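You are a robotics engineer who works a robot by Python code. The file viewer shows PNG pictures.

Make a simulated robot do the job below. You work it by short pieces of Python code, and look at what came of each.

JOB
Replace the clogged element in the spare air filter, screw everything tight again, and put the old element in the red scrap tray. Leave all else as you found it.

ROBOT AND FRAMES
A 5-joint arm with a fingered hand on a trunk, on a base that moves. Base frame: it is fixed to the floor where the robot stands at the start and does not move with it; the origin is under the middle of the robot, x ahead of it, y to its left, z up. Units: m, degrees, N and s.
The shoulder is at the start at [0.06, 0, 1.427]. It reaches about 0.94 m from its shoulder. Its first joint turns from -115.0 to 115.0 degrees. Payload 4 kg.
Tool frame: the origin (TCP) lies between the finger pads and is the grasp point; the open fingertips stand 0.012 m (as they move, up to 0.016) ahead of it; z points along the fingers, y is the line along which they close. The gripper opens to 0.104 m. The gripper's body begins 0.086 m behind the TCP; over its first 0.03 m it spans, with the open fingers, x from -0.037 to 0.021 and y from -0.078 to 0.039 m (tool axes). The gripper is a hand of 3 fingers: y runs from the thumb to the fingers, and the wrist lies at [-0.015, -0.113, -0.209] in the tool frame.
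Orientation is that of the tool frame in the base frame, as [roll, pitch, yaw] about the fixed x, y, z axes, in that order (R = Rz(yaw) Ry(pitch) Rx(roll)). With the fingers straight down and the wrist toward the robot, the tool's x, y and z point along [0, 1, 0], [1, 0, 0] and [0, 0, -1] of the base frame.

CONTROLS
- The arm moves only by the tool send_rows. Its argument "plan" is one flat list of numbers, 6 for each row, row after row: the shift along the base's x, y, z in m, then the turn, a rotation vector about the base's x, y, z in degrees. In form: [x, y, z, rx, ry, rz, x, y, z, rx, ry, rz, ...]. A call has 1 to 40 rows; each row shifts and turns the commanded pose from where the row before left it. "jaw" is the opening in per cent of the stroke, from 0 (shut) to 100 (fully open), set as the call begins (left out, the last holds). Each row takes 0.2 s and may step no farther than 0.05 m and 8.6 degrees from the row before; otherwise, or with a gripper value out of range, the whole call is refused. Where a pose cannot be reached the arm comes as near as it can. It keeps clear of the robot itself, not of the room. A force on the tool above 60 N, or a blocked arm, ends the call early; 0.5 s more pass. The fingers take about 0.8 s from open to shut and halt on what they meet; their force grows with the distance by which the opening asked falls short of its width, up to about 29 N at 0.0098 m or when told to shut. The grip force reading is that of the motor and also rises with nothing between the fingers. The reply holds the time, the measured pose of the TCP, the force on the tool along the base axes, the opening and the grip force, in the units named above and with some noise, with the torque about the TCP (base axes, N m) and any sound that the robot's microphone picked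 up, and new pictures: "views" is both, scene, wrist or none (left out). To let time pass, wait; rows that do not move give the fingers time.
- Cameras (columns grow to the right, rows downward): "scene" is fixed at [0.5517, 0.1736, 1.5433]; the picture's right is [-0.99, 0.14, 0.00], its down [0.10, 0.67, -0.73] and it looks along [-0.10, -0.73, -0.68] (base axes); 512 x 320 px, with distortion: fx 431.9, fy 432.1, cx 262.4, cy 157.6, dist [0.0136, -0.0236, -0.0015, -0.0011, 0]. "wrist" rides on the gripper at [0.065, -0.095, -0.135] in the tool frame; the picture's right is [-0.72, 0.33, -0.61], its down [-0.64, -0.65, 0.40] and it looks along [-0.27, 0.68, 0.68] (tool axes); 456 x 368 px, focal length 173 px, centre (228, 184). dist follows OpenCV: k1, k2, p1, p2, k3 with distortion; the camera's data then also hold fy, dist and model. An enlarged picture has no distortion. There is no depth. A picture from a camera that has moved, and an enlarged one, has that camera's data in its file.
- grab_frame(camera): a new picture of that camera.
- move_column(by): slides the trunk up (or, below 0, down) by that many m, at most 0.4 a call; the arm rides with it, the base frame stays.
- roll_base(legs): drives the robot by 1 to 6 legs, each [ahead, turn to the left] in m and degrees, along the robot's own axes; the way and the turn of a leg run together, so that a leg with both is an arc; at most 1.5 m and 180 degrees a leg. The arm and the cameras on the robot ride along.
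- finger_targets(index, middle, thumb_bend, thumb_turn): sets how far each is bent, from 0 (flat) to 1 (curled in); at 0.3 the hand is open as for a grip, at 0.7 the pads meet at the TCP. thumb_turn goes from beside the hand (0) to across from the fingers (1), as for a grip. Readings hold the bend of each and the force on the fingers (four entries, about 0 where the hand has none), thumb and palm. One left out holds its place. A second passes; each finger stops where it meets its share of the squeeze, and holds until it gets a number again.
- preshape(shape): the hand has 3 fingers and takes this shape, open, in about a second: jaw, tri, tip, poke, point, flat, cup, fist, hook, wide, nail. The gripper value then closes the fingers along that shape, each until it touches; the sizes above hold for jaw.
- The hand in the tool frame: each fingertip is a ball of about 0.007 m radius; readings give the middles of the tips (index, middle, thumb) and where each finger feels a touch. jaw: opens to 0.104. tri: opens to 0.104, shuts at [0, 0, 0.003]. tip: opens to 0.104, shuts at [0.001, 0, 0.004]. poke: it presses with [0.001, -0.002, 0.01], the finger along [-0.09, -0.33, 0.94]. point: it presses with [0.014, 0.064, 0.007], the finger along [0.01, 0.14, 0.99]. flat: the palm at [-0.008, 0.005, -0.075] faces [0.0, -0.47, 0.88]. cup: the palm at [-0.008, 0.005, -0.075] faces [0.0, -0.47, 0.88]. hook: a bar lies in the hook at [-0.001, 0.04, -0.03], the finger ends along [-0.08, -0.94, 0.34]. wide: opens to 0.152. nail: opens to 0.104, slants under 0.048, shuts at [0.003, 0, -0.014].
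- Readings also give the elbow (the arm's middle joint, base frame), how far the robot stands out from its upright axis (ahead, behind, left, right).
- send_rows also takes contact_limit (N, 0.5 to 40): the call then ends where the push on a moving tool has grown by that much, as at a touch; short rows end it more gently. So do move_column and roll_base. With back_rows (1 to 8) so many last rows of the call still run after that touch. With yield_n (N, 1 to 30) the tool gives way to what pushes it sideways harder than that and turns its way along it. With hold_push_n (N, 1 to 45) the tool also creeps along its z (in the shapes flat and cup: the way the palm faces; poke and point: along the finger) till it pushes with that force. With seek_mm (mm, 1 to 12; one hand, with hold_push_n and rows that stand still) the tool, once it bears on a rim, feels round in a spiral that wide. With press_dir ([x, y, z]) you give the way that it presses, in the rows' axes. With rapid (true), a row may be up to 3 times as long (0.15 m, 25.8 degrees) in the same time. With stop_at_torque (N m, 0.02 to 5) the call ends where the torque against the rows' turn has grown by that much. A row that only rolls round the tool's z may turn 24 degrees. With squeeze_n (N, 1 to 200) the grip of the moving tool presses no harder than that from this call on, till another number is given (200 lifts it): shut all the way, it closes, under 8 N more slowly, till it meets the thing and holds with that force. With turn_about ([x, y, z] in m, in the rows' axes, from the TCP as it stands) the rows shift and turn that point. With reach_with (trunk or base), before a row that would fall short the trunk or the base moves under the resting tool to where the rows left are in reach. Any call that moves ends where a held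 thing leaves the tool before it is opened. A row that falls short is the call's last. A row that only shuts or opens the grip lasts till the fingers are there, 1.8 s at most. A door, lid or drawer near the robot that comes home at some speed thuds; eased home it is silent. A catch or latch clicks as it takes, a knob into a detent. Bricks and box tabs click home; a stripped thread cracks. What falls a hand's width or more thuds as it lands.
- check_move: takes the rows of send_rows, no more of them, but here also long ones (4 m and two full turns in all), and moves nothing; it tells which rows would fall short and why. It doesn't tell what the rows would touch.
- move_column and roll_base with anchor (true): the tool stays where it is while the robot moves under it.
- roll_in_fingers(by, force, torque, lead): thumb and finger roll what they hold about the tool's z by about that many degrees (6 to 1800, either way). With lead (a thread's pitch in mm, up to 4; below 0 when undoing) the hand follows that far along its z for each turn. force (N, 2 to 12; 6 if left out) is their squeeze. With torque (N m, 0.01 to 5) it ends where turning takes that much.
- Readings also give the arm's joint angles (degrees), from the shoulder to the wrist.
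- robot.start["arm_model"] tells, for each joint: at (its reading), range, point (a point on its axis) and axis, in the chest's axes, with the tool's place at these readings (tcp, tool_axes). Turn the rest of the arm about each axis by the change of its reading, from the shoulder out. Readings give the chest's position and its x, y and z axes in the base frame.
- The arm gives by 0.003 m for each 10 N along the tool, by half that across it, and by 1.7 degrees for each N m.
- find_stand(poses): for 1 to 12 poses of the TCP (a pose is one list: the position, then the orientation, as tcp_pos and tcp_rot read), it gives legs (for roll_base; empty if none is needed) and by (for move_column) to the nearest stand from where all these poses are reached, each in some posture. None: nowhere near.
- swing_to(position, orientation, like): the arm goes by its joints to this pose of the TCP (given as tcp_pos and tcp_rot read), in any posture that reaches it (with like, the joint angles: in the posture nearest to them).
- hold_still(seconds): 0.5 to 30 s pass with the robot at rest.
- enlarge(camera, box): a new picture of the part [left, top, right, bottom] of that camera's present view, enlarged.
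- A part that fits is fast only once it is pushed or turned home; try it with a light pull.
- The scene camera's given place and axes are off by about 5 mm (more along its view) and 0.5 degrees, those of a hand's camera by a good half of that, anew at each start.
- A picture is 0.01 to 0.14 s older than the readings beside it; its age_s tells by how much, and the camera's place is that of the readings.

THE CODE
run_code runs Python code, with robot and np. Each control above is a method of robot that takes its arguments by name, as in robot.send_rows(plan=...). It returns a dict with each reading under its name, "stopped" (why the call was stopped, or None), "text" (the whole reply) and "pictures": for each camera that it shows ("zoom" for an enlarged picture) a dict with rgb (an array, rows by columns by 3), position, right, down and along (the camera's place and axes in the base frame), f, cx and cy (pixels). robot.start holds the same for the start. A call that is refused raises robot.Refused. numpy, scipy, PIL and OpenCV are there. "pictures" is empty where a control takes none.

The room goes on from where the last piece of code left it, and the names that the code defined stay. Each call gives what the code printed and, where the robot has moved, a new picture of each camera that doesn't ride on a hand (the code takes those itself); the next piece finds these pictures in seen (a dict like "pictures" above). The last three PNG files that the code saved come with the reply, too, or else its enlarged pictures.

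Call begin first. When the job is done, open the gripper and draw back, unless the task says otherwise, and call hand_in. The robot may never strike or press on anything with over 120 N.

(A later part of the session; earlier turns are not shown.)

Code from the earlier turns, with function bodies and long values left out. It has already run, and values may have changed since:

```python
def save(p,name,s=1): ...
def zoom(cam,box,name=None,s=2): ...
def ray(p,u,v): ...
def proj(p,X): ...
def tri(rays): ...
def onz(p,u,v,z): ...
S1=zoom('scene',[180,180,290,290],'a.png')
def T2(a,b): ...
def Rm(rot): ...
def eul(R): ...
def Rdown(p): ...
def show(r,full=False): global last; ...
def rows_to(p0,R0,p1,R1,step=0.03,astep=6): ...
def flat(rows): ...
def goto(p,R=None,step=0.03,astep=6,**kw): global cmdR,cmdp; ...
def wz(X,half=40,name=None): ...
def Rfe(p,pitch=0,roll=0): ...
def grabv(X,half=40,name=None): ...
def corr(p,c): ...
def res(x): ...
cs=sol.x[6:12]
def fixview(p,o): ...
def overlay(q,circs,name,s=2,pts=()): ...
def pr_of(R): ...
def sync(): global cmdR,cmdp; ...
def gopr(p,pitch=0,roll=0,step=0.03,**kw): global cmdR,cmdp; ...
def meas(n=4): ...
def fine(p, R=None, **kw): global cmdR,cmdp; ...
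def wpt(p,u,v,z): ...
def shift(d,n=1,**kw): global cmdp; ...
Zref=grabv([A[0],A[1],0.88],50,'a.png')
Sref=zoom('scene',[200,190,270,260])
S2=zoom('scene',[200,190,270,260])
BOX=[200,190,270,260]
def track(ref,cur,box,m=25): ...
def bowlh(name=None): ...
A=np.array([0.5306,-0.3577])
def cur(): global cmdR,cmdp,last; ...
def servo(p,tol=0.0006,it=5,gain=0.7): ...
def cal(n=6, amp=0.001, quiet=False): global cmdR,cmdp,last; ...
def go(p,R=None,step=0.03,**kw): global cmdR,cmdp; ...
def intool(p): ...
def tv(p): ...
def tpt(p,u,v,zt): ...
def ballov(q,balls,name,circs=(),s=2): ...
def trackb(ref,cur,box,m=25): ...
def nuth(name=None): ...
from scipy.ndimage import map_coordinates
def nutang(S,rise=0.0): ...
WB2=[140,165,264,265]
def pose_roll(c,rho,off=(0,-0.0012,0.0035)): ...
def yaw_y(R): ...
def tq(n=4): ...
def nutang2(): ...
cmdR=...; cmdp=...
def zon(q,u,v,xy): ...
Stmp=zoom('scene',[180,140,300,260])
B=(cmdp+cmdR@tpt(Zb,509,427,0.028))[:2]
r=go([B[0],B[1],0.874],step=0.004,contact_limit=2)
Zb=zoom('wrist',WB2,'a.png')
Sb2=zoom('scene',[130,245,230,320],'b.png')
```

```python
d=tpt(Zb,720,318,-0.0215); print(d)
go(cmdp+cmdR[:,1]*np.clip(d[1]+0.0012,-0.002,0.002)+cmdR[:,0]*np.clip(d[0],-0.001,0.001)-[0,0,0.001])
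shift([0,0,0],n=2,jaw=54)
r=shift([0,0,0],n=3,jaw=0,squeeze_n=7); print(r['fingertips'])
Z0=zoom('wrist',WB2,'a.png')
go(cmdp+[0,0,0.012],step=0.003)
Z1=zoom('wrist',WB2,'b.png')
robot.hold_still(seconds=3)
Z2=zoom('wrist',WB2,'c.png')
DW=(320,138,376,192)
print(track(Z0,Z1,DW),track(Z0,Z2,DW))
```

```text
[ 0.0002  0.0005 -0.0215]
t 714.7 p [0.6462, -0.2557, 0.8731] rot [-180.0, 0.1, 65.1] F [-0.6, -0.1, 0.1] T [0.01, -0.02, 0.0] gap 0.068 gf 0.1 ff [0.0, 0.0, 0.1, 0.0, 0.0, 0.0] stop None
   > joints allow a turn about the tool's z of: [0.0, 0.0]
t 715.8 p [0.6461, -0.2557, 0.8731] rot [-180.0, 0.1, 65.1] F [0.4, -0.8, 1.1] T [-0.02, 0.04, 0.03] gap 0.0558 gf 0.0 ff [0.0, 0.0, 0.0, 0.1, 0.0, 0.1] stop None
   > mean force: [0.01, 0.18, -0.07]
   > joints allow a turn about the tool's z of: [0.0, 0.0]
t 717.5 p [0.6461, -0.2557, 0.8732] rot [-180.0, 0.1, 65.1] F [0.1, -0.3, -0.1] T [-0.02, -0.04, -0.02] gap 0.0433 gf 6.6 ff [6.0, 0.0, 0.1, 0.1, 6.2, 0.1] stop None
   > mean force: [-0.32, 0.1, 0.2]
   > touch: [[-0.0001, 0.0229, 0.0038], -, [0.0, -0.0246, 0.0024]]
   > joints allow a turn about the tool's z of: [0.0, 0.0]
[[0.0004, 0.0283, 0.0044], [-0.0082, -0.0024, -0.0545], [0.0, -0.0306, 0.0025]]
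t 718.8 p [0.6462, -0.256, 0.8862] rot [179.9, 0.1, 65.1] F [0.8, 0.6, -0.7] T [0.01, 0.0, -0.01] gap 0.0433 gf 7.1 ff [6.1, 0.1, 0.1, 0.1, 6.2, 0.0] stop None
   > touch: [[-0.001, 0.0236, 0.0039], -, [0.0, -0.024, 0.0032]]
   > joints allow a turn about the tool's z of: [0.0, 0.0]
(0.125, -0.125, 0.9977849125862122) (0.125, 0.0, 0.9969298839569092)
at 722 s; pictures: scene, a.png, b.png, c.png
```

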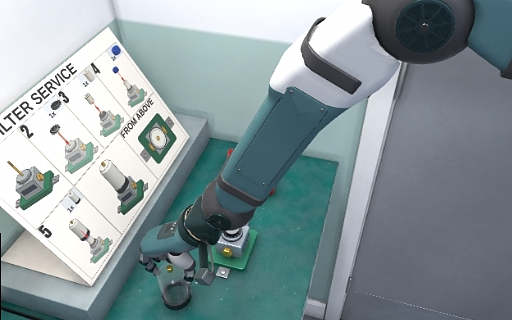

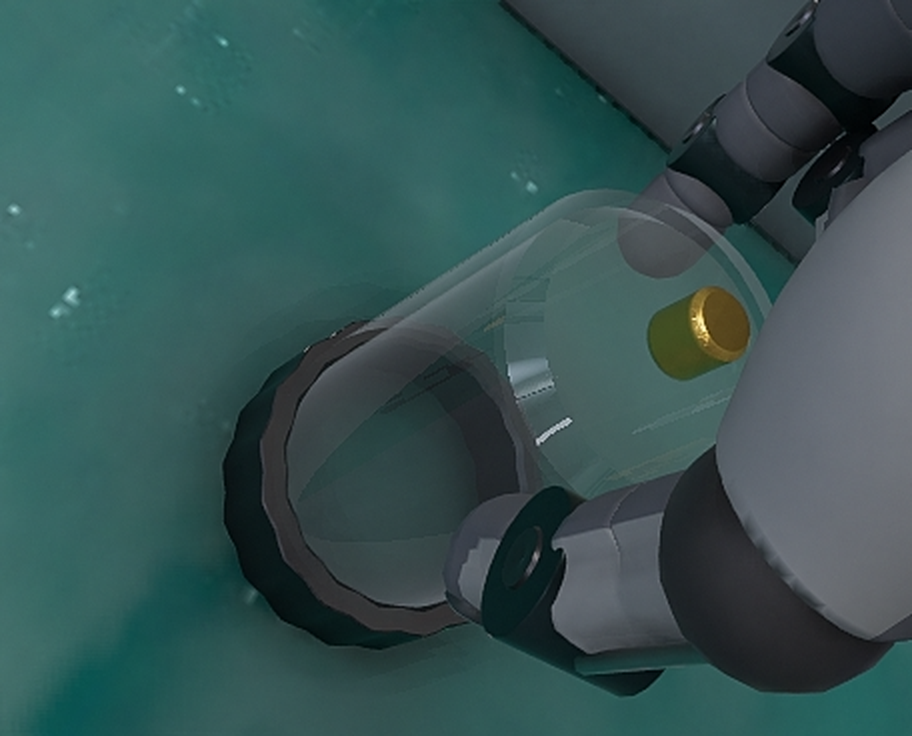

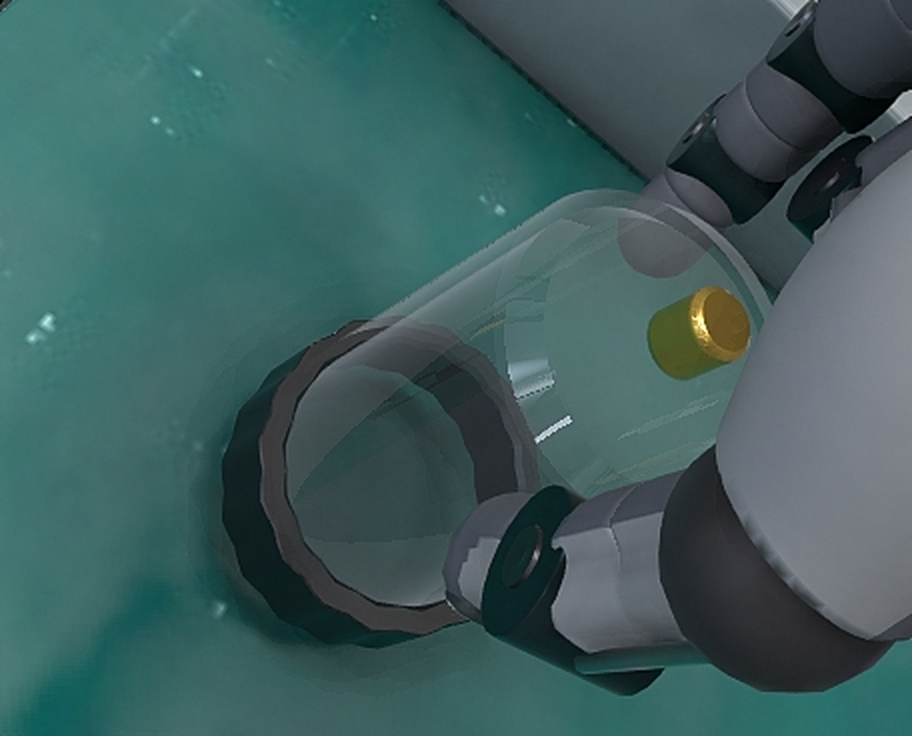

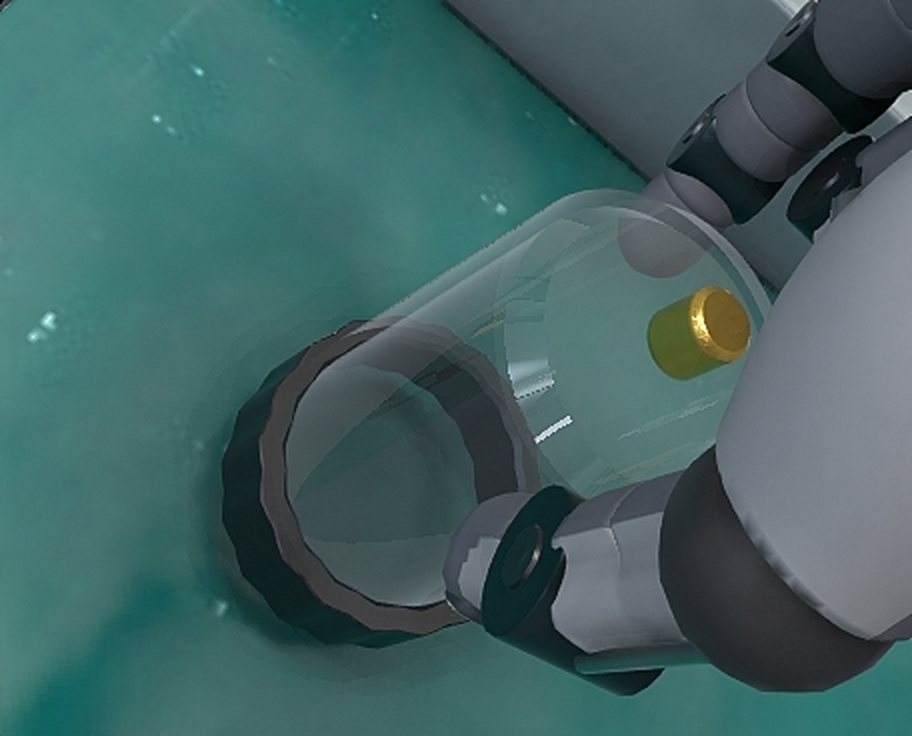

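```python
go([cmdp[0],cmdp[1],1.01],step=0.012)
A3=A+0.001*np.array([0.78,-0.625])
go([A3[0],A3[1],1.01],step=0.01)
go([A3[0],A3[1],1.0],step=0.003); cal(6)
go([A3[0],A3[1],0.995],step=0.002)
Z3=zoom('wrist',WB2,'c.png'); print(track(Z0,Z3,DW))
r=go([A3[0],A3[1],0.955],step=0.003,contact_limit=2.5)
zoom('wrist',WB2,'a.png'); zoom('scene',[190,175,280,260],'b.png')
```

```text
t 725.1 p [0.6438, -0.2568, 1.0098] rot [-180.0, 0.1, 65.1] F [-0.1, -0.6, -0.3] T [0.03, -0.02, -0.02] gap 0.0432 gf 6.3 ff [6.1, 0.1, 0.0, 0.1, 6.1, 0.0] stop None
   > touch: [[-0.0005, 0.0229, 0.0046], -, [0.0, -0.0242, 0.0022]]
   > joints allow a turn about the tool's z of: [0.0, 0.0]
t 728.9 p [0.5317, -0.3577, 1.0109] rot [-179.9, 0.0, 51.3] F [-1.5, -0.1, -0.3] T [-0.04, 0.04, -0.01] gap 0.0432 gf 6.8 ff [6.1, 0.1, 0.0, 0.0, 6.2, 0.1] stop None
   > touch: [[0.0004, 0.0234, 0.0044], -, [-0.0007, -0.0237, 0.0023]]
   > joints allow a turn about the tool's z of: [0.0, 0.0]
t 730.0 p [0.5308, -0.3587, 1.0006] rot [-179.8, 0.1, 51.3] F [-0.8, 0.3, -1.0] T [-0.02, -0.01, -0.01] gap 0.0432 gf 7.0 ff [6.1, 0.0, 0.0, 0.0, 6.1, 0.1] stop None
   > touch: [[0.0004, 0.0226, 0.0036], -, [0.0004, -0.0236, 0.0032]]
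   > joints allow a turn about the tool's z of: [0.0, 0.0]
cal [ 0.5314 -0.3591  1.0003] sd [0.001  0.001  0.0005] [-179.8167    0.       51.3   ] [38.8, 55.6, 0.0, 100.6, 0.0, -13.0, -0.1]
t 735.1 p [0.5302, -0.3566, 0.9942] rot [-179.8, 0.0, 51.3] F [-0.7, -0.2, -0.9] T [-0.02, -0.02, 0.0] gap 0.0428 gf 6.5 ff [6.0, 0.1, 0.1, 0.0, 5.9, 0.0] stop None
   > touch: [[-0.0004, 0.0233, 0.0042], -, [-0.0003, -0.0237, 0.0033]]
   > joints allow a turn about the tool's z of: [0.0, 0.0]
(0.125, 0.125, 0.991287887096405)
t 738.4 p [0.5312, -0.3579, 0.9537] rot [-179.9, 0.0, 51.3] F [-0.1, -0.5, -0.8] T [0.02, -0.05, 0.01] gap 0.0428 gf 6.8 ff [6.0, 0.1, 0.1, 0.0, 6.0, 0.1] stop None
   > touch: [[-0.0002, 0.0234, 0.0038], -, [-0.0002, -0.0236, 0.0022]]
   > joints allow a turn about the tool's z of: [0.0, 0.0]
at 738 s; pictures: scene, c.png, a.png, b.png
```

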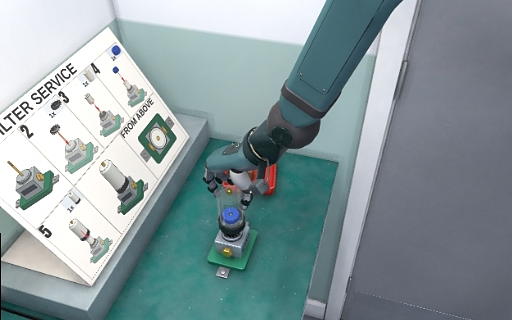

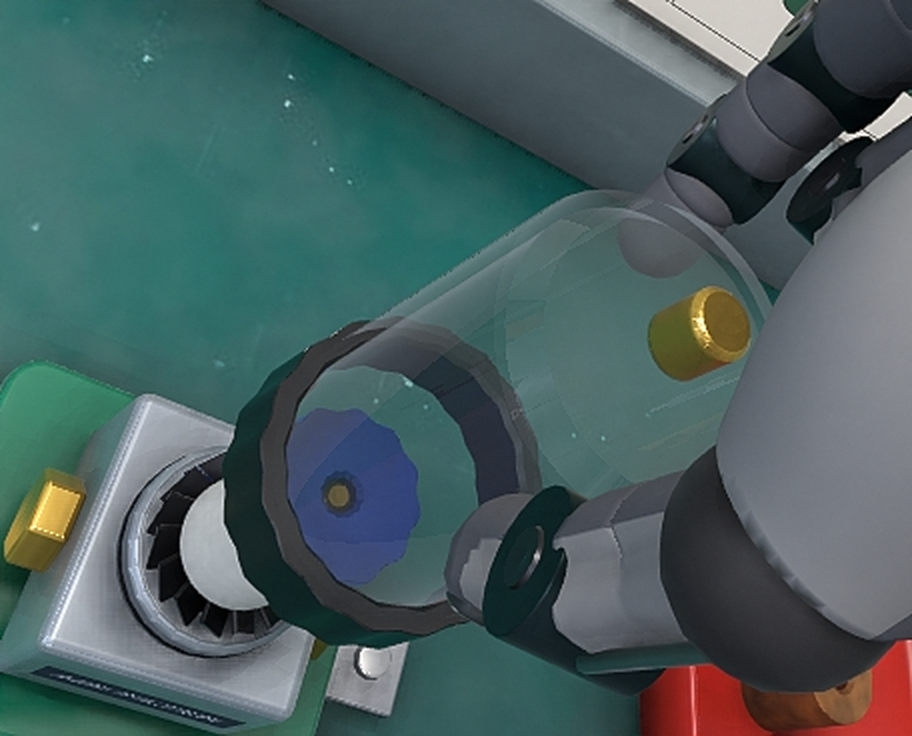

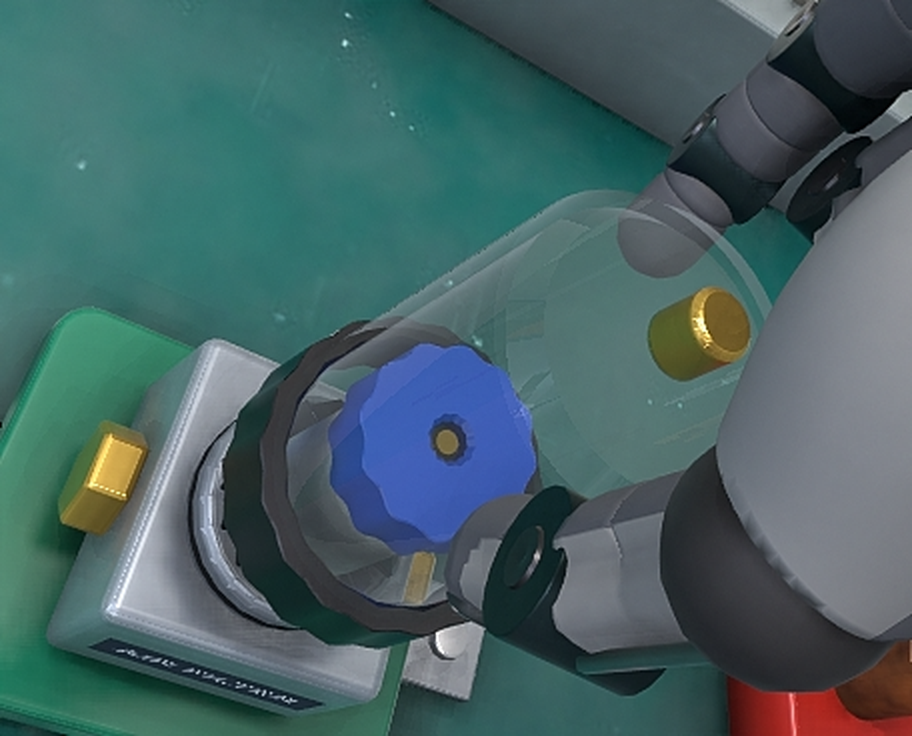

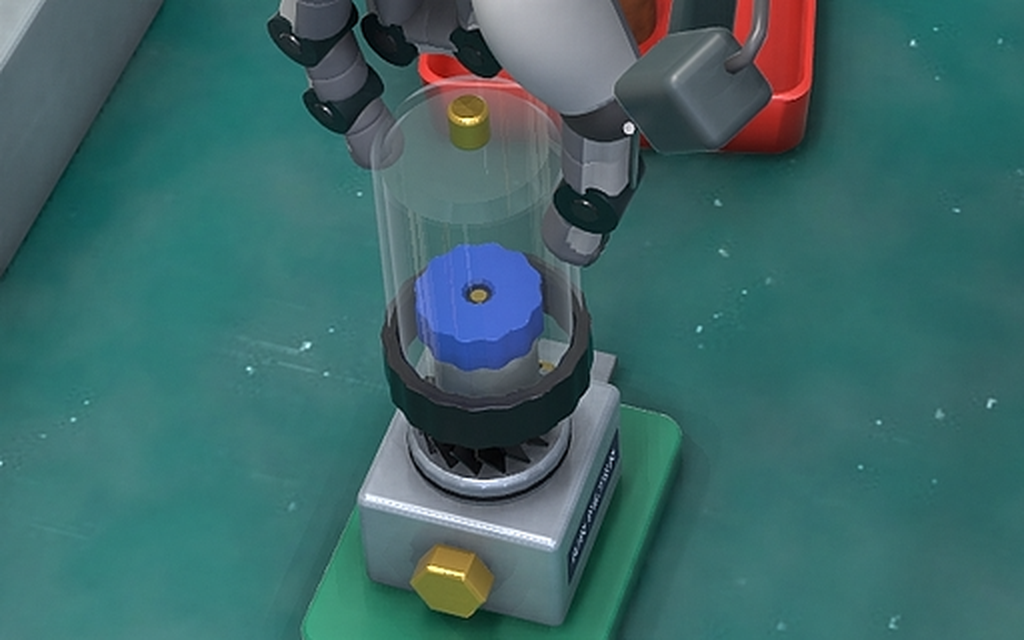

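```python
r=go([A3[0],A3[1],0.938],step=0.0015,contact_limit=2.5)
if not r['stopped']:
    r=go([A3[0],A3[1],0.922],step=0.0007,contact_limit=3)
meas(3)
zoom('wrist',WB2,'a.png'); bowlh('b.png')
```

```text
t 741.2 p [0.5305, -0.3582, 0.9386] rot [-179.8, 0.0, 51.3] F [-0.3, -0.2, -0.5] T [-0.01, 0.02, -0.05] gap 0.0428 gf 7.1 ff [6.0, 0.0, 0.1, 0.0, 6.1, 0.1] stop None
   > touch: [[0.0, 0.0228, 0.0044], -, [0.0, -0.024, 0.0027]]
   > joints allow a turn about the tool's z of: [0.0, 0.0]
t 744.0 p [0.5322, -0.3581, 0.9304] rot [-179.9, 0.0, 51.3] F [0.4, 1.0, -1.9] T [-0.03, -0.04, 0.0] gap 0.0425 gf 7.0 ff [6.0, 0.0, 0.0, 0.0, 5.9, 0.2] stop stopped in row 11: the force on the tool changed by as much as was asked; the commanded pose now lies on the row's line, as far along as the tool got
   > touch: [[0.0001, 0.0227, 0.0051], -, [0.0017, -0.0244, 0.0032]]
   > joints allow a turn about the tool's z of: [0.0, 0.0]
   > stopped in row 11: the force on the tool changed by as much as was asked; the commanded pose now lies on the row's line, as far along as the tool got
mean p [ 0.5322 -0.3582  0.9304] sd [0. 0. 0.] rot [-179.9    0.    51.3] F [ 1.4     1.6667 -1.7667] T [-0.0033 -0.02   -0.0367] gap 0.0424 tips [[0.0004, 0.0283, 0.0044], [-0.0077, -0.0015, -0.059], [0.0015, -0.0297, 0.003]] ff [5.8, 0.0, 0.0, 0.0, 6.0, 0.0]
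bowl rise mm 6.16  side px -0.00  q 0.99
at 745 s; pictures: scene, a.png, b.png
```

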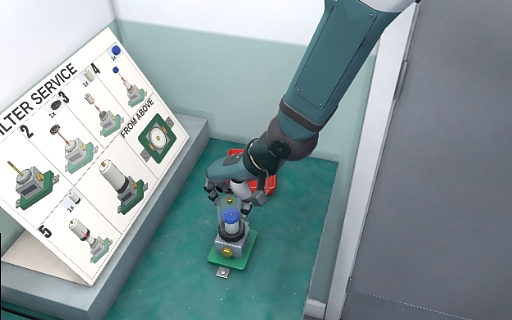

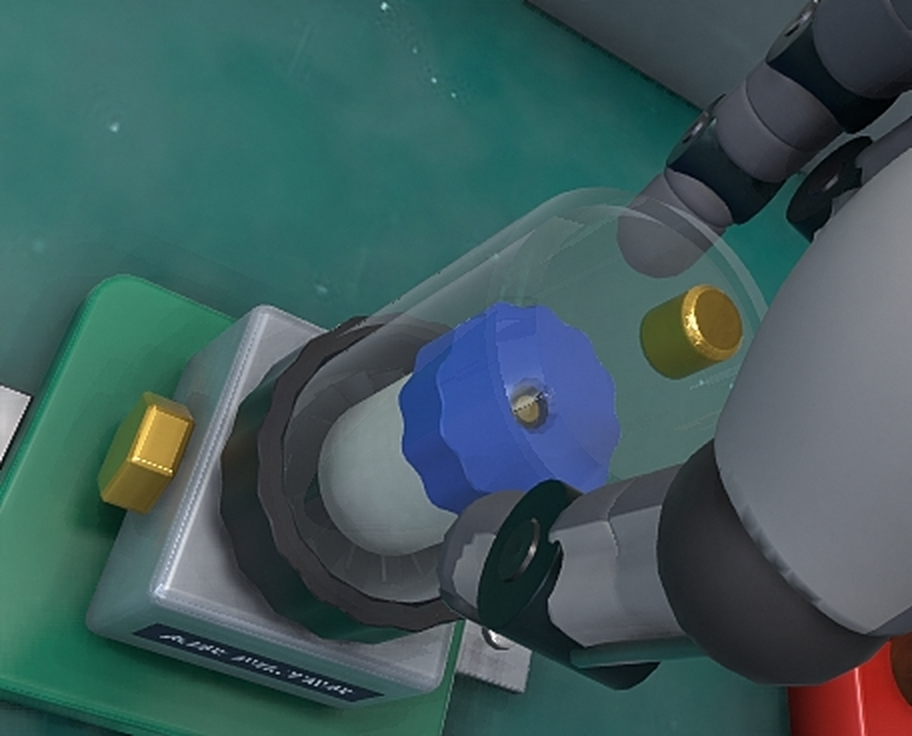

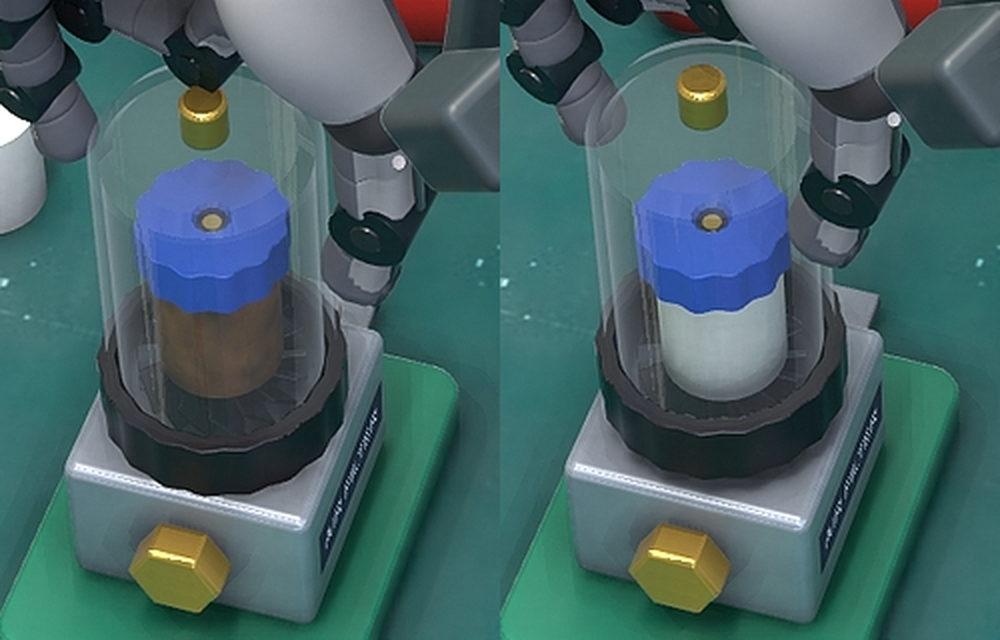

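```python
shift([0,0,0],n=2,jaw=56,squeeze_n=200); hp=bowlh()
cal(4)
go([A[0]+0.0003,A[1]+0.0002,0.9275],step=0.001)
for i in range(6):
    r=robot.roll_in_fingers(by=120,force=6); show(r); h=bowlh('b.png')
    if r['stopped'] or hp-h<0.5: break
    robot.send_rows(plan=[0,0,-(hp-h)/1000,0,0,0]); hp=h
zoom('wrist',WB2,'a.png')
```

```text
t 746.7 p [0.5297, -0.3573, 0.9308] rot [-179.8, 0.0, 51.3] F [0.7, -0.1, -0.6] T [0.02, 0.05, 0.02] gap 0.058 gf 0.0 ff [0.0, 0.0, 0.0, 0.0, 0.1, 0.0] stop None
   > mean force: [0.63, 0.5, -0.58]
   > joints allow a turn about the tool's z of: [0.0, 0.0]
bowl rise mm 6.08  side px -0.14  q 0.99
cal [ 0.531  -0.3573  0.9305] sd [0.0004 0.0003 0.0002] [-179.8    0.    51.3] [38.7, 65.9, 0.0, 94.7, 0.0, -17.4, 0.0]
t 750.5 p [0.5295, -0.358, 0.9285] rot [179.8, 0.1, 51.4] F [0.0, 0.6, 0.4] T [-0.05, 0.01, 0.01] gap 0.0579 gf 0.1 ff [0.0, 0.0, 0.0, 0.0, 0.0, 0.1] stop None
   > joints allow a turn about the tool's z of: [0.0, 0.0]
t 763.6 p [0.5296, -0.3579, 0.9287] rot [179.8, 0.1, 51.4] F [-0.3, -0.2, 0.0] T [0.01, 0.01, 0.0] gap 0.0421 gf 0.0 ff [0.0, 0.0, 0.1, 0.0, 0.1, 0.1] stop None
   > mean force: [0.03, -0.18, -0.01]
   > fingers rolled: 121.0
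   > strokes: 5
bowl rise mm 5.10  side px -0.01  q 0.99
t 777.2 p [0.5317, -0.358, 0.9266] rot [179.8, 0.1, 51.4] F [1.0, 0.8, 1.1] T [0.02, 0.01, -0.01] gap 0.0475 gf 0.0 ff [0.0, 0.1, 0.0, 0.0, 0.1, 0.0] stop None
   > mean force: [-0.19, -0.26, -0.1]
   > fingers rolled: 118.0
   > strokes: 5
bowl rise mm 4.26  side px -0.11  q 1.00
t 790.8 p [0.5303, -0.3583, 0.9254] rot [179.8, 0.0, 51.4] F [-0.5, 0.7, 0.4] T [-0.02, 0.0, 0.0] gap 0.0397 gf 0.0 ff [0.1, 0.0, 0.1, 0.0, 0.1, 0.1] stop None
   > mean force: [-0.14, -0.36, 0.19]
   > fingers rolled: 120.0
   > strokes: 5
bowl rise mm 3.27  side px -0.10  q 1.00
t 804.3 p [0.5325, -0.358, 0.9251] rot [179.8, 0.0, 51.4] F [0.6, 0.2, -0.3] T [-0.01, 0.03, -0.03] gap 0.0472 gf 0.0 ff [0.0, 0.0, 0.0, 0.0, 0.0, 0.0] stop None
   > mean force: [-0.94, -0.29, 0.23]
   > fingers rolled: 119.0
   > strokes: 5
bowl rise mm 2.36  side px 0.04  q 1.00
t 818.1 p [0.5314, -0.3579, 0.9234] rot [179.8, 0.0, 51.4] F [0.5, 0.5, -0.4] T [-0.02, -0.01, 0.04] gap 0.041 gf 0.1 ff [0.0, 0.0, 0.0, 0.0, 0.1, 0.0] stop None
   > mean force: [-0.09, 0.31, 0.11]
   > fingers rolled: 119.0
   > strokes: 5
bowl rise mm 1.45  side px -0.07  q 1.00
t 831.3 p [0.5313, -0.3579, 0.9234] rot [179.8, 0.0, 51.4] F [-0.4, 0.7, 0.7] T [-0.01, 0.02, 0.01] gap 0.0666 gf 0.0 ff [0.1, 0.1, 0.0, 0.0, 0.0, 0.1] stop None
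   > mean force: [-0.38, 0.01, 0.09]
   > fingers rolled: 120.0
   > strokes: 5
bowl rise mm 0.53  side px -0.06  q 1.00
at 832 s; pictures: scene, b.png, a.png
```

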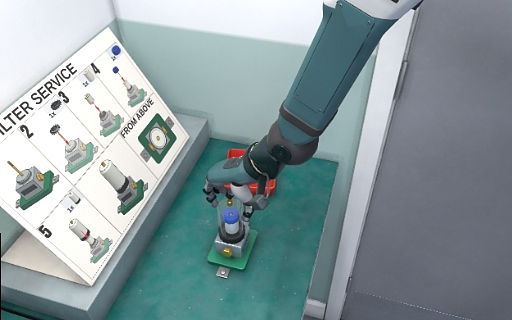

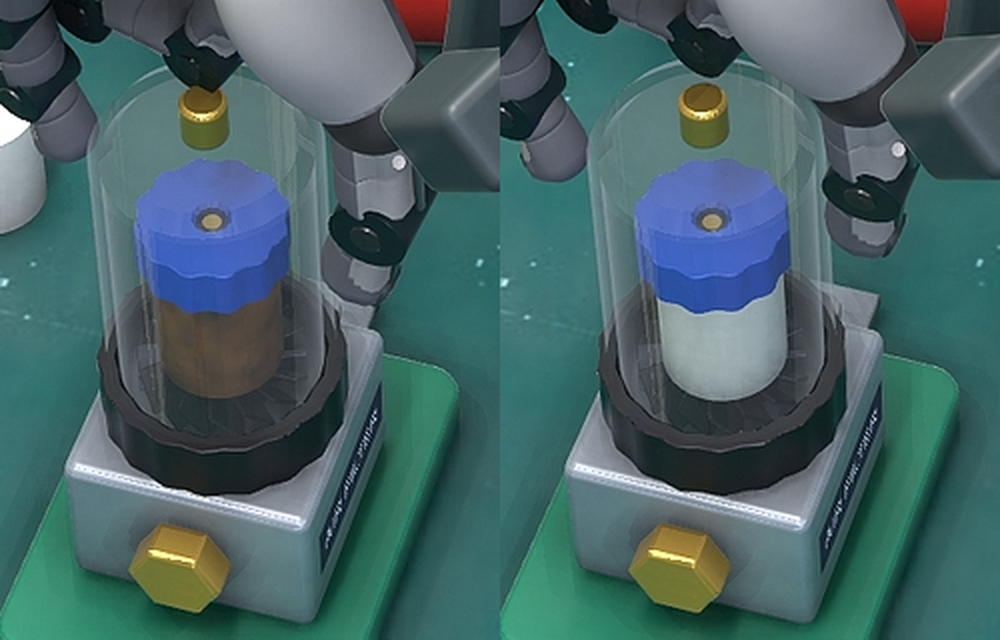

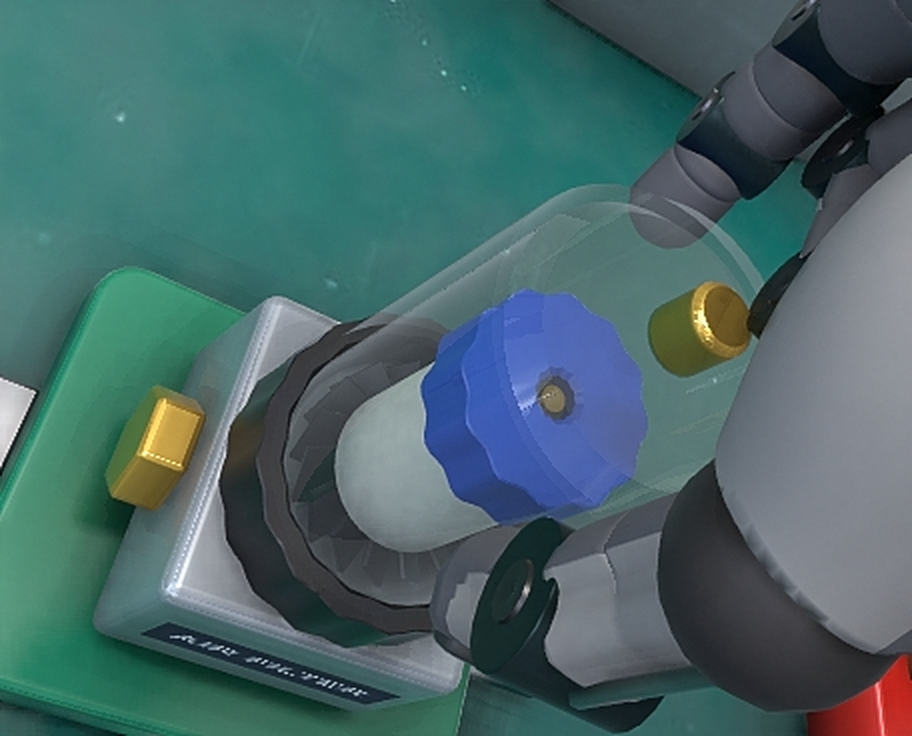

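```python
def colang(S,n=None):
    q=corr(S,cs); g=S['rgb'].astype(np.float32).mean(2); 
    th=np.radians(np.arange(30,130,1.0)); rr=np.arange(0.0235,0.030,0.0001)
    R=[]
    for t in th:
        uv=np.array([proj(q,[A[0]+r*np.cos(t),A[1]+r*np.sin(t),0.848]) for r in rr])
        v=map_coordinates(g,[uv[:,1]-0.5,uv[:,0]-0.5],order=1)
        R.append(np.clip((v[-8:].mean()-v)/(v[-8:].mean()-v[:5].mean()+1e-6),0,1).sum()*0.1)
    R=np.array(R); out={}
    for k in ([n] if n else (12,14,16,18,20,24)):
        M=np.c_[np.cos(k*th),np.sin(k*th),np.ones_like(th),np.cos(th),np.sin(th)]
        c=np.linalg.lstsq(M,R,rcond=None)[0]
        out[k]=(round(float(np.degrees(np.arctan2(c[1],c[0]))/k%(360/k)),1),round(float(np.hypot(c[0],c[1])),2))
    return out
print(colang(Sref)); print(colang(zoom('scene',BOX)))
for f,b in ((6,100),(9,40)):
    r=robot.roll_in_fingers(by=b,force=f); show(r); h=bowlh('b.png'); print(colang(zoom('scene',BOX)))
```

```text
{12: (22.3, 0.08), 14: (13.8, 0.12), 16: (22.5, 0.11), 18: (16.1, 0.1), 20: (3.8, 0.17), 24: (12.8, 0.12)}
{12: (21.5, 0.04), 14: (15.6, 0.1), 16: (20.3, 0.22), 18: (5.1, 0.31), 20: (11.6, 0.19), 24: (0.1, 0.11)}
t 843.3 p [0.5321, -0.3585, 0.9222] rot [179.8, 0.0, 51.4] F [-0.1, 0.9, 0.0] T [0.05, 0.03, -0.01] gap 0.0526 gf 0.1 ff [0.0, 0.1, 0.0, 0.0, 0.0, 0.0] stop it turns too hard, or the strokes slip, at about 0.38 N m
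   > mean force: [-0.02, -0.15, -0.08]
   > fingers rolled: 91.0
   > strokes: 4
   > stopped: it turns too hard, or the strokes slip, at about 0.38 N m
bowl rise mm -0.00  side px 0.00  q 1.00
{12: (19.9, 0.08), 14: (13.2, 0.08), 16: (0.1, 0.11), 18: (13.6, 0.11), 20: (2.6, 0.17), 24: (11.3, 0.11)}
t 850.5 p [0.5322, -0.3584, 0.9223] rot [179.8, 0.0, 51.4] F [-0.1, -0.3, -0.6] T [0.02, 0.06, 0.0] gap 0.0513 gf 0.0 ff [0.0, 0.0, 0.1, 0.0, 0.0, 0.1] stop it turns too hard, or the strokes slip, at about 0.42 N m
   > mean force: [-0.51, 0.15, -0.08]
   > fingers rolled: 25.0
   > strokes: 2
   > stopped: it turns too hard, or the strokes slip, at about 0.42 N m
bowl rise mm -0.00  side px 0.00  q 1.00
{12: (20.1, 0.08), 14: (13.0, 0.08), 16: (0.0, 0.11), 18: (13.6, 0.11), 20: (2.6, 0.17), 24: (11.3, 0.1)}
at 850 s; pictures: scene, b.png
```

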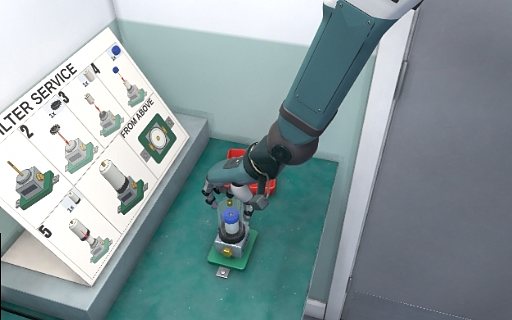

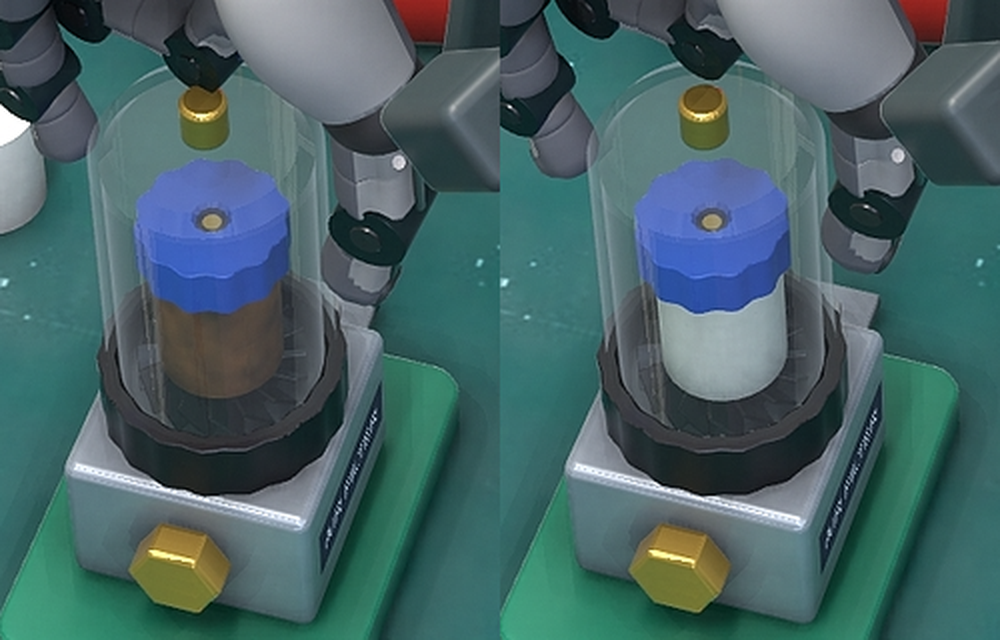

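```python
r=robot.roll_in_fingers(by=30,force=12); show(r); h=bowlh('b.png'); print(colang(zoom('scene',BOX)))
```

```text
t 857.7 p [0.532, -0.3584, 0.9223] rot [179.8, 0.0, 51.4] F [-0.4, 0.3, 0.9] T [-0.01, 0.01, -0.01] gap 0.0509 gf 0.1 ff [0.1, 0.0, 0.0, 0.0, 0.0, 0.1] stop it turns too hard, or the strokes slip, at about 0.52 N m
   > mean force: [-0.65, 0.4, 0.02]
   > fingers rolled: 18.0
   > strokes: 2
   > stopped: it turns too hard, or the strokes slip, at about 0.52 N m
bowl rise mm 0.08  side px 0.01  q 1.00
{12: (19.9, 0.09), 14: (12.9, 0.08), 16: (22.4, 0.11), 18: (13.5, 0.1), 20: (2.6, 0.17), 24: (11.4, 0.1)}
at 858 s; pictures: scene, b.png
```

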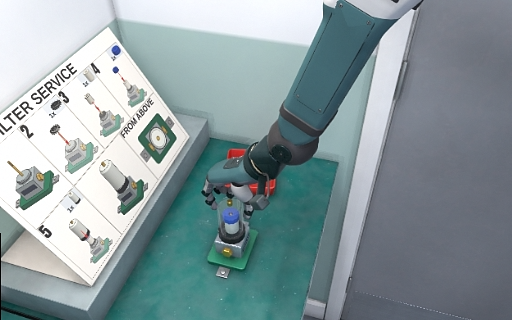

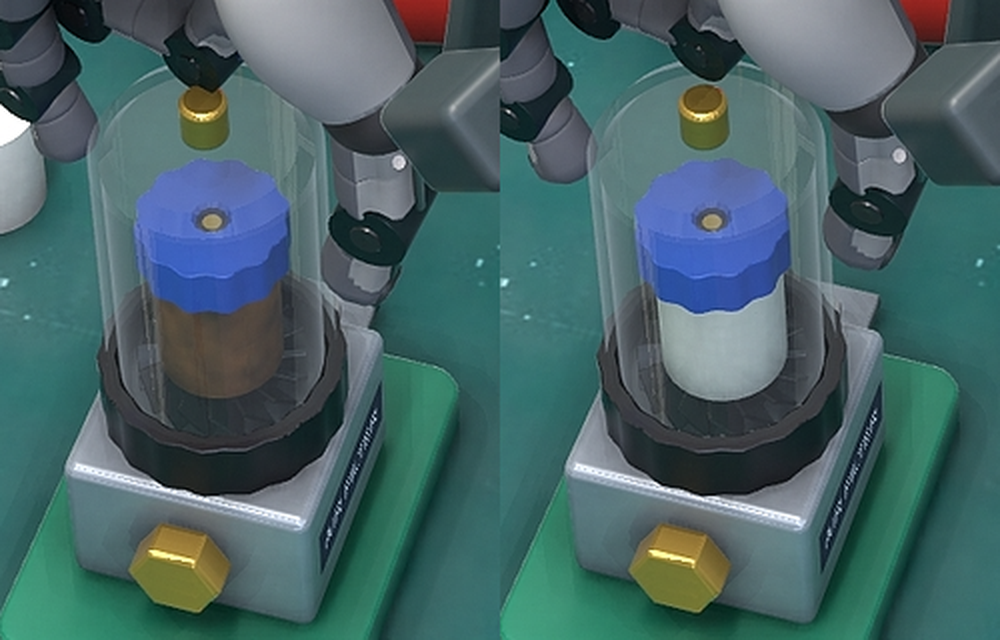

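```python
def nutedge(S):
    q=corr(S,cs); im=S['rgb'].astype(np.float32); b=im[...,2]-im[...,1]
    th=np.radians(np.arange(-135,-75,1.0)); rr=np.arange(0.012,0.020,0.0001); R=[]
    for t in th:
        uv=np.array([proj(q,[A[0]+r*np.cos(t),A[1]+r*np.sin(t),0.9075]) for r in rr])
        v=map_coordinates(b,[uv[:,1]-0.5,uv[:,0]-0.5],order=1)
        R.append(((v-v[-10:].mean())/(v[:10].mean()-v[-10:].mean())).sum()*0.1)
    return round(float(np.mean(R)),3)
print('start',nutedge(Sref),'now',[nutedge(zoom('scene',BOX)) for i in range(3)])
shift([0,0,0],n=3,jaw=75,squeeze_n=200)
cur()
go([cmdp[0],cmdp[1],1.01],step=0.01)
go([0.42,-0.30,1.03],step=0.02)
Zf=grabv([A[0],A[1],0.87],36,'a.png')
zoom('scene',[170,135,310,275],'b.png')
```

```text
start 3.721 now [3.752, 3.762, 3.764]
t 858.9 p [0.5319, -0.3585, 0.9222] rot [179.8, 0.0, 51.4] F [0.7, -1.0, 0.1] T [-0.01, 0.0, 0.02] gap 0.0777 gf 0.0 ff [0.0, 0.0, 0.0, 0.0, 0.0, 0.0] stop None
   > mean force: [0.11, -0.25, -0.01]
   > joints allow a turn about the tool's z of: [0.0, 0.0]
t 861.6 p [0.531, -0.3594, 1.0098] rot [179.8, 0.1, 51.4] F [0.1, -0.1, 0.2] T [-0.02, -0.03, 0.0] gap 0.0777 gf 0.0 ff [0.0, 0.1, 0.0, 0.0, 0.0, 0.0] stop None
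   > joints allow a turn about the tool's z of: [0.0, 0.0]
t 863.5 p [0.4188, -0.3005, 1.0307] rot [179.6, 0.2, 48.5] F [0.1, -0.4, 0.0] T [0.0, 0.02, 0.01] gap 0.0777 gf 0.1 ff [0.0, 0.1, 0.0, 0.0, 0.0, 0.0] stop None
   > joints allow a turn about the tool's z of: [0.0, 0.0]
at 864 s; pictures: scene, a.png, b.png
```

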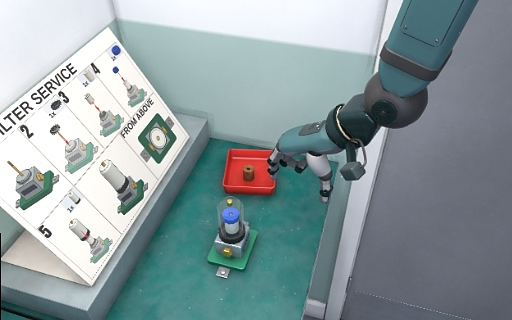

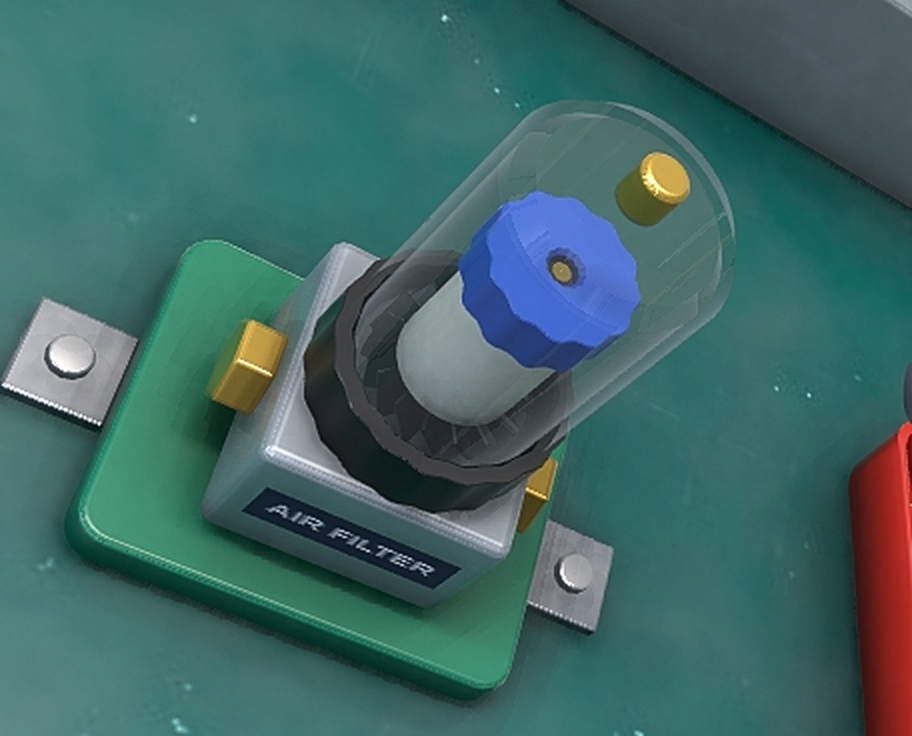

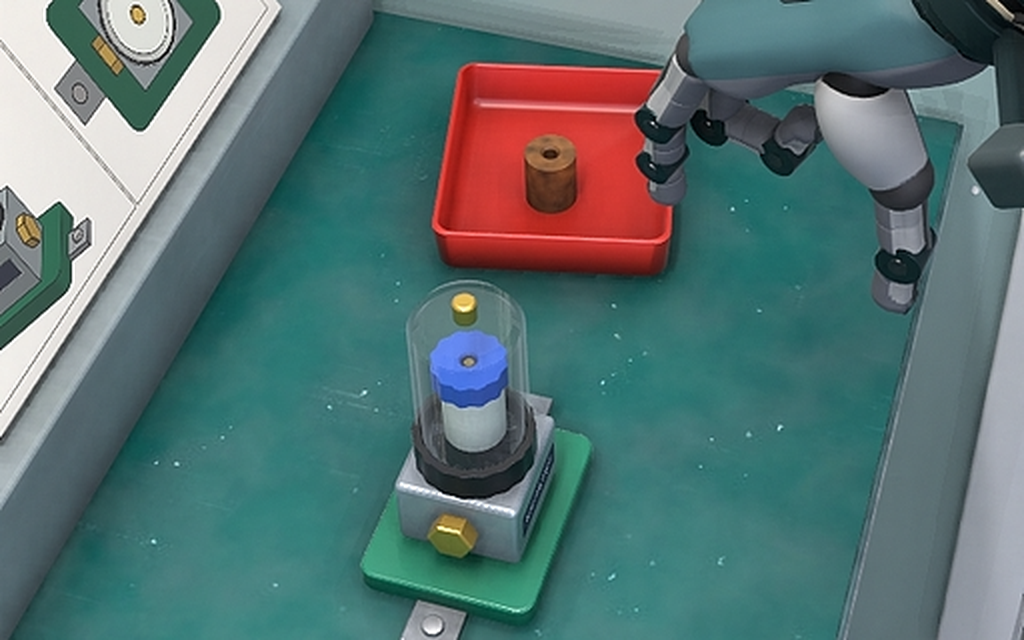

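```python
go([0.25,-0.27,1.03],step=0.025)
show(robot.preshape(shape='jaw')); shift([0,0,0],n=2,jaw=100)
now1=[zoom('scene',[180,180,290,290]) for i in range(4)]
print('S1 far edge',nutedge(S1),[nutedge(s) for s in now1])
print('ang',nutang(S1),[nutang(s) for s in now1])
print('Sref,S2',nutedge(Sref),nutedge(S2))
def ring(S,t0,t1,r0,r1,ch):
    q=corr(S,cs); im=S['rgb'].astype(np.float32); b=ch(im)
    rr=np.arange(r0,r1,0.00005); V=[]
    for t in np.radians(np.arange(t0,t1,1.0)):
        uv=np.array([proj(q,[A[0]+r*np.cos(t),A[1]+r*np.sin(t),0.9075]) for r in rr])
        V.append(map_coordinates(b,[uv[:,1]-0.5,uv[:,0]-0.5],order=3))
    v=np.mean(V,0); a,c=v[:10].mean(),v[-10:].mean()
    return round(float(((v-c)/(a-c)).sum()*0.05+r0*1000),3)
for S in [S1]+now1:
    print(ring(S,-125,-65,0.013,0.019,lambda im:im[...,2]),ring(S,55,115,0.013,0.019,lambda im:im[...,2]),ring(S,-125,-65,0.013,0.019,lambda im:im.mean(2)),ring(S,55,115,0.013,0.019,lambda im:im.mean(2)))
save(np.hstack([S1['rgb'][40:200,180:310],now1[0]['rgb'][40:200,180:310]]),'a.png',4)
```

```text
t 865.6 p [0.2872, -0.278, 1.0291] rot [179.8, 0.0, 36.5] F [-0.2, 0.1, -0.7] T [-0.01, 0.01, 0.02] gap 0.0777 gf 0.1 ff [0.0, 0.1, 0.0, 0.0, 0.0, 0.0] stop None
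   > out of reach, approached as far as the arm can: row 6 (row 6: joint 3 at its end (1 is at the shoulder); short by 0.013 m and 1.0 degrees)
   > joints allow a turn about the tool's z of: [0.0, 0.0]
t 866.5 p [0.2868, -0.2784, 1.0292] rot [179.9, -0.1, 36.6] F [0.6, -0.8, 0.9] T [0.01, 0.02, -0.04] gap 0.0966 gf 0.0 ff [0.1, 0.1, 0.0, 0.0, 0.0, 0.0] stop None
t 867.1 p [0.2868, -0.2784, 1.0292] rot [179.9, -0.2, 36.6] F [0.5, -0.5, -0.1] T [0.0, -0.01, 0.04] gap 0.0989 gf 0.0 ff [0.0, 0.0, 0.0, 0.0, 0.0, 0.0] stop None
   > mean force: [0.16, -0.1, 0.09]
   > joints allow a turn about the tool's z of: [0.0, 0.0]
S1 far edge 3.642 [3.665, 3.652, 3.667, 3.669]
ang (7.6, 0.32) [(13.3, 0.41), (13.4, 0.42), (13.4, 0.4), (13.3, 0.39)]
Sref,S2 3.721 3.687
15.813 16.448 16.018 16.45
15.848 16.419 16.046 16.404
15.845 16.419 16.055 16.426
15.855 16.408 16.066 16.414
15.841 16.431 16.034 16.435
at 867 s; pictures: scene, a.png
```

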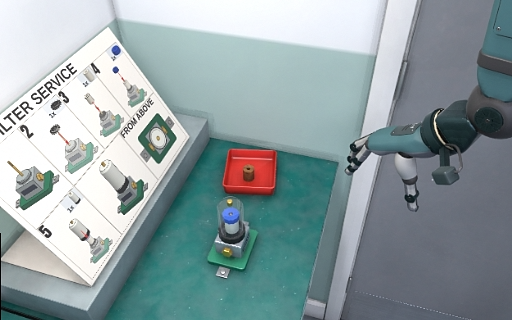

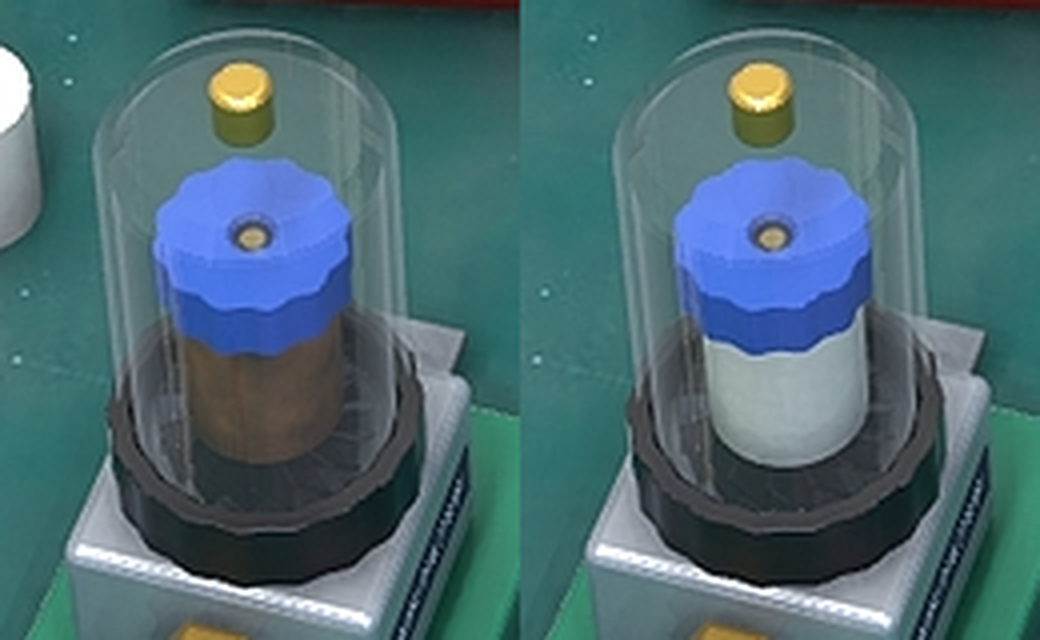

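```python
cur()
go([0.42,-0.30,1.03],step=0.025)
go([A[0],A[1],1.0],step=0.015)
show(robot.preshape(shape='tip')); shift([0,0,0],n=3,jaw=66)
cal(6)
go([A[0],A[1],0.95],step=0.008); cal(6)
r=go([A[0]+0.0003,A[1],0.9228],step=0.003,contact_limit=3); cal(4)
hp=bowlh()
if not r['stopped']:
    r=robot.roll_in_fingers(by=-60,force=12); show(r); hp=bowlh('b.png')
zoom('wrist',WB2,'a.png')
```

```text
t 869.3 p [0.4181, -0.2986, 1.0311] rot [-179.6, -0.1, 48.0] F [-0.7, 0.1, -0.1] T [0.03, 0.0, 0.0] gap 0.0989 gf 0.0 ff [0.0, 0.1, 0.1, 0.1, 0.0, 0.1] stop None
   > joints allow a turn about the tool's z of: [0.0, 0.0]
t 871.6 p [0.5287, -0.3554, 1.0005] rot [-179.7, -0.3, 50.9] F [0.2, 0.0, 0.4] T [0.0, 0.01, -0.02] gap 0.0989 gf 0.1 ff [0.1, 0.0, 0.0, 0.0, 0.1, 0.0] stop None
   > joints allow a turn about the tool's z of: [0.0, 0.0]
t 872.5 p [0.5289, -0.3556, 1.0003] rot [-179.8, -0.3, 50.9] F [0.1, 0.8, -0.2] T [-0.01, -0.02, 0.02] gap 0.0998 gf 0.0 ff [0.0, 0.0, 0.0, 0.0, 0.0, 0.0] stop None
t 874.7 p [0.5298, -0.3541, 1.0005] rot [-179.9, -0.4, 50.9] F [0.1, -0.7, 0.8] T [-0.02, -0.02, 0.03] gap 0.0704 gf 0.1 ff [0.0, 0.0, 0.0, 0.0, 0.0, 0.0] stop None
   > mean force: [0.2, -0.05, 0.03]
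   > joints allow a turn about the tool's z of: [0.0, 0.0]
cal [ 0.53   -0.3553  1.0011] sd [0.0011 0.0007 0.0006] [-179.9      -0.3833   50.9167] [38.6, 55.1, 0.0, 101.2, 0.0, -13.2, 0.5]
t 881.1 p [0.5299, -0.36, 0.9512] rot [179.9, 0.1, 51.4] F [0.4, -0.8, 0.2] T [-0.01, 0.0, -0.02] gap 0.0704 gf 0.1 ff [0.0, 0.0, 0.0, 0.0, 0.0, 0.1] stop None
   > joints allow a turn about the tool's z of: [0.0, 0.0]
cal [ 0.5309 -0.3586  0.9502] sd [0.0008 0.0008 0.0004] [179.8167   0.15    51.4   ] [38.8, 62.8, 0.0, 96.8, 0.0, -16.8, -0.3]
t 887.7 p [0.5297, -0.3568, 0.9229] rot [179.9, 0.1, 51.5] F [0.1, 0.5, 0.2] T [-0.04, 0.01, 0.0] gap 0.0704 gf 0.1 ff [0.0, 0.1, 0.0, 0.1, 0.0, 0.1] stop None
   > joints allow a turn about the tool's z of: [0.0, 0.0]
cal [ 0.5312 -0.3571  0.923 ] sd [0.0005 0.0007 0.0007] [179.8     0.075  51.5  ] [38.6, 67.1, 0.0, 94.0, 0.0, -18.2, -0.1]
bowl rise mm -0.00  side px 0.00  q 1.00
t 900.6 p [0.531, -0.3569, 0.922] rot [179.8, 0.1, 51.5] F [0.0, 0.6, 0.7] T [-0.04, -0.01, 0.04] gap 0.049 gf 0.1 ff [0.0, 0.1, 0.0, 0.1, 0.0, 0.1] stop None
   > mean force: [0.19, -0.02, 0.09]
   > fingers rolled: -60.0
   > strokes: 3
bowl rise mm 0.53  side px 0.06  q 1.00
at 901 s; pictures: scene, b.png, a.png
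```

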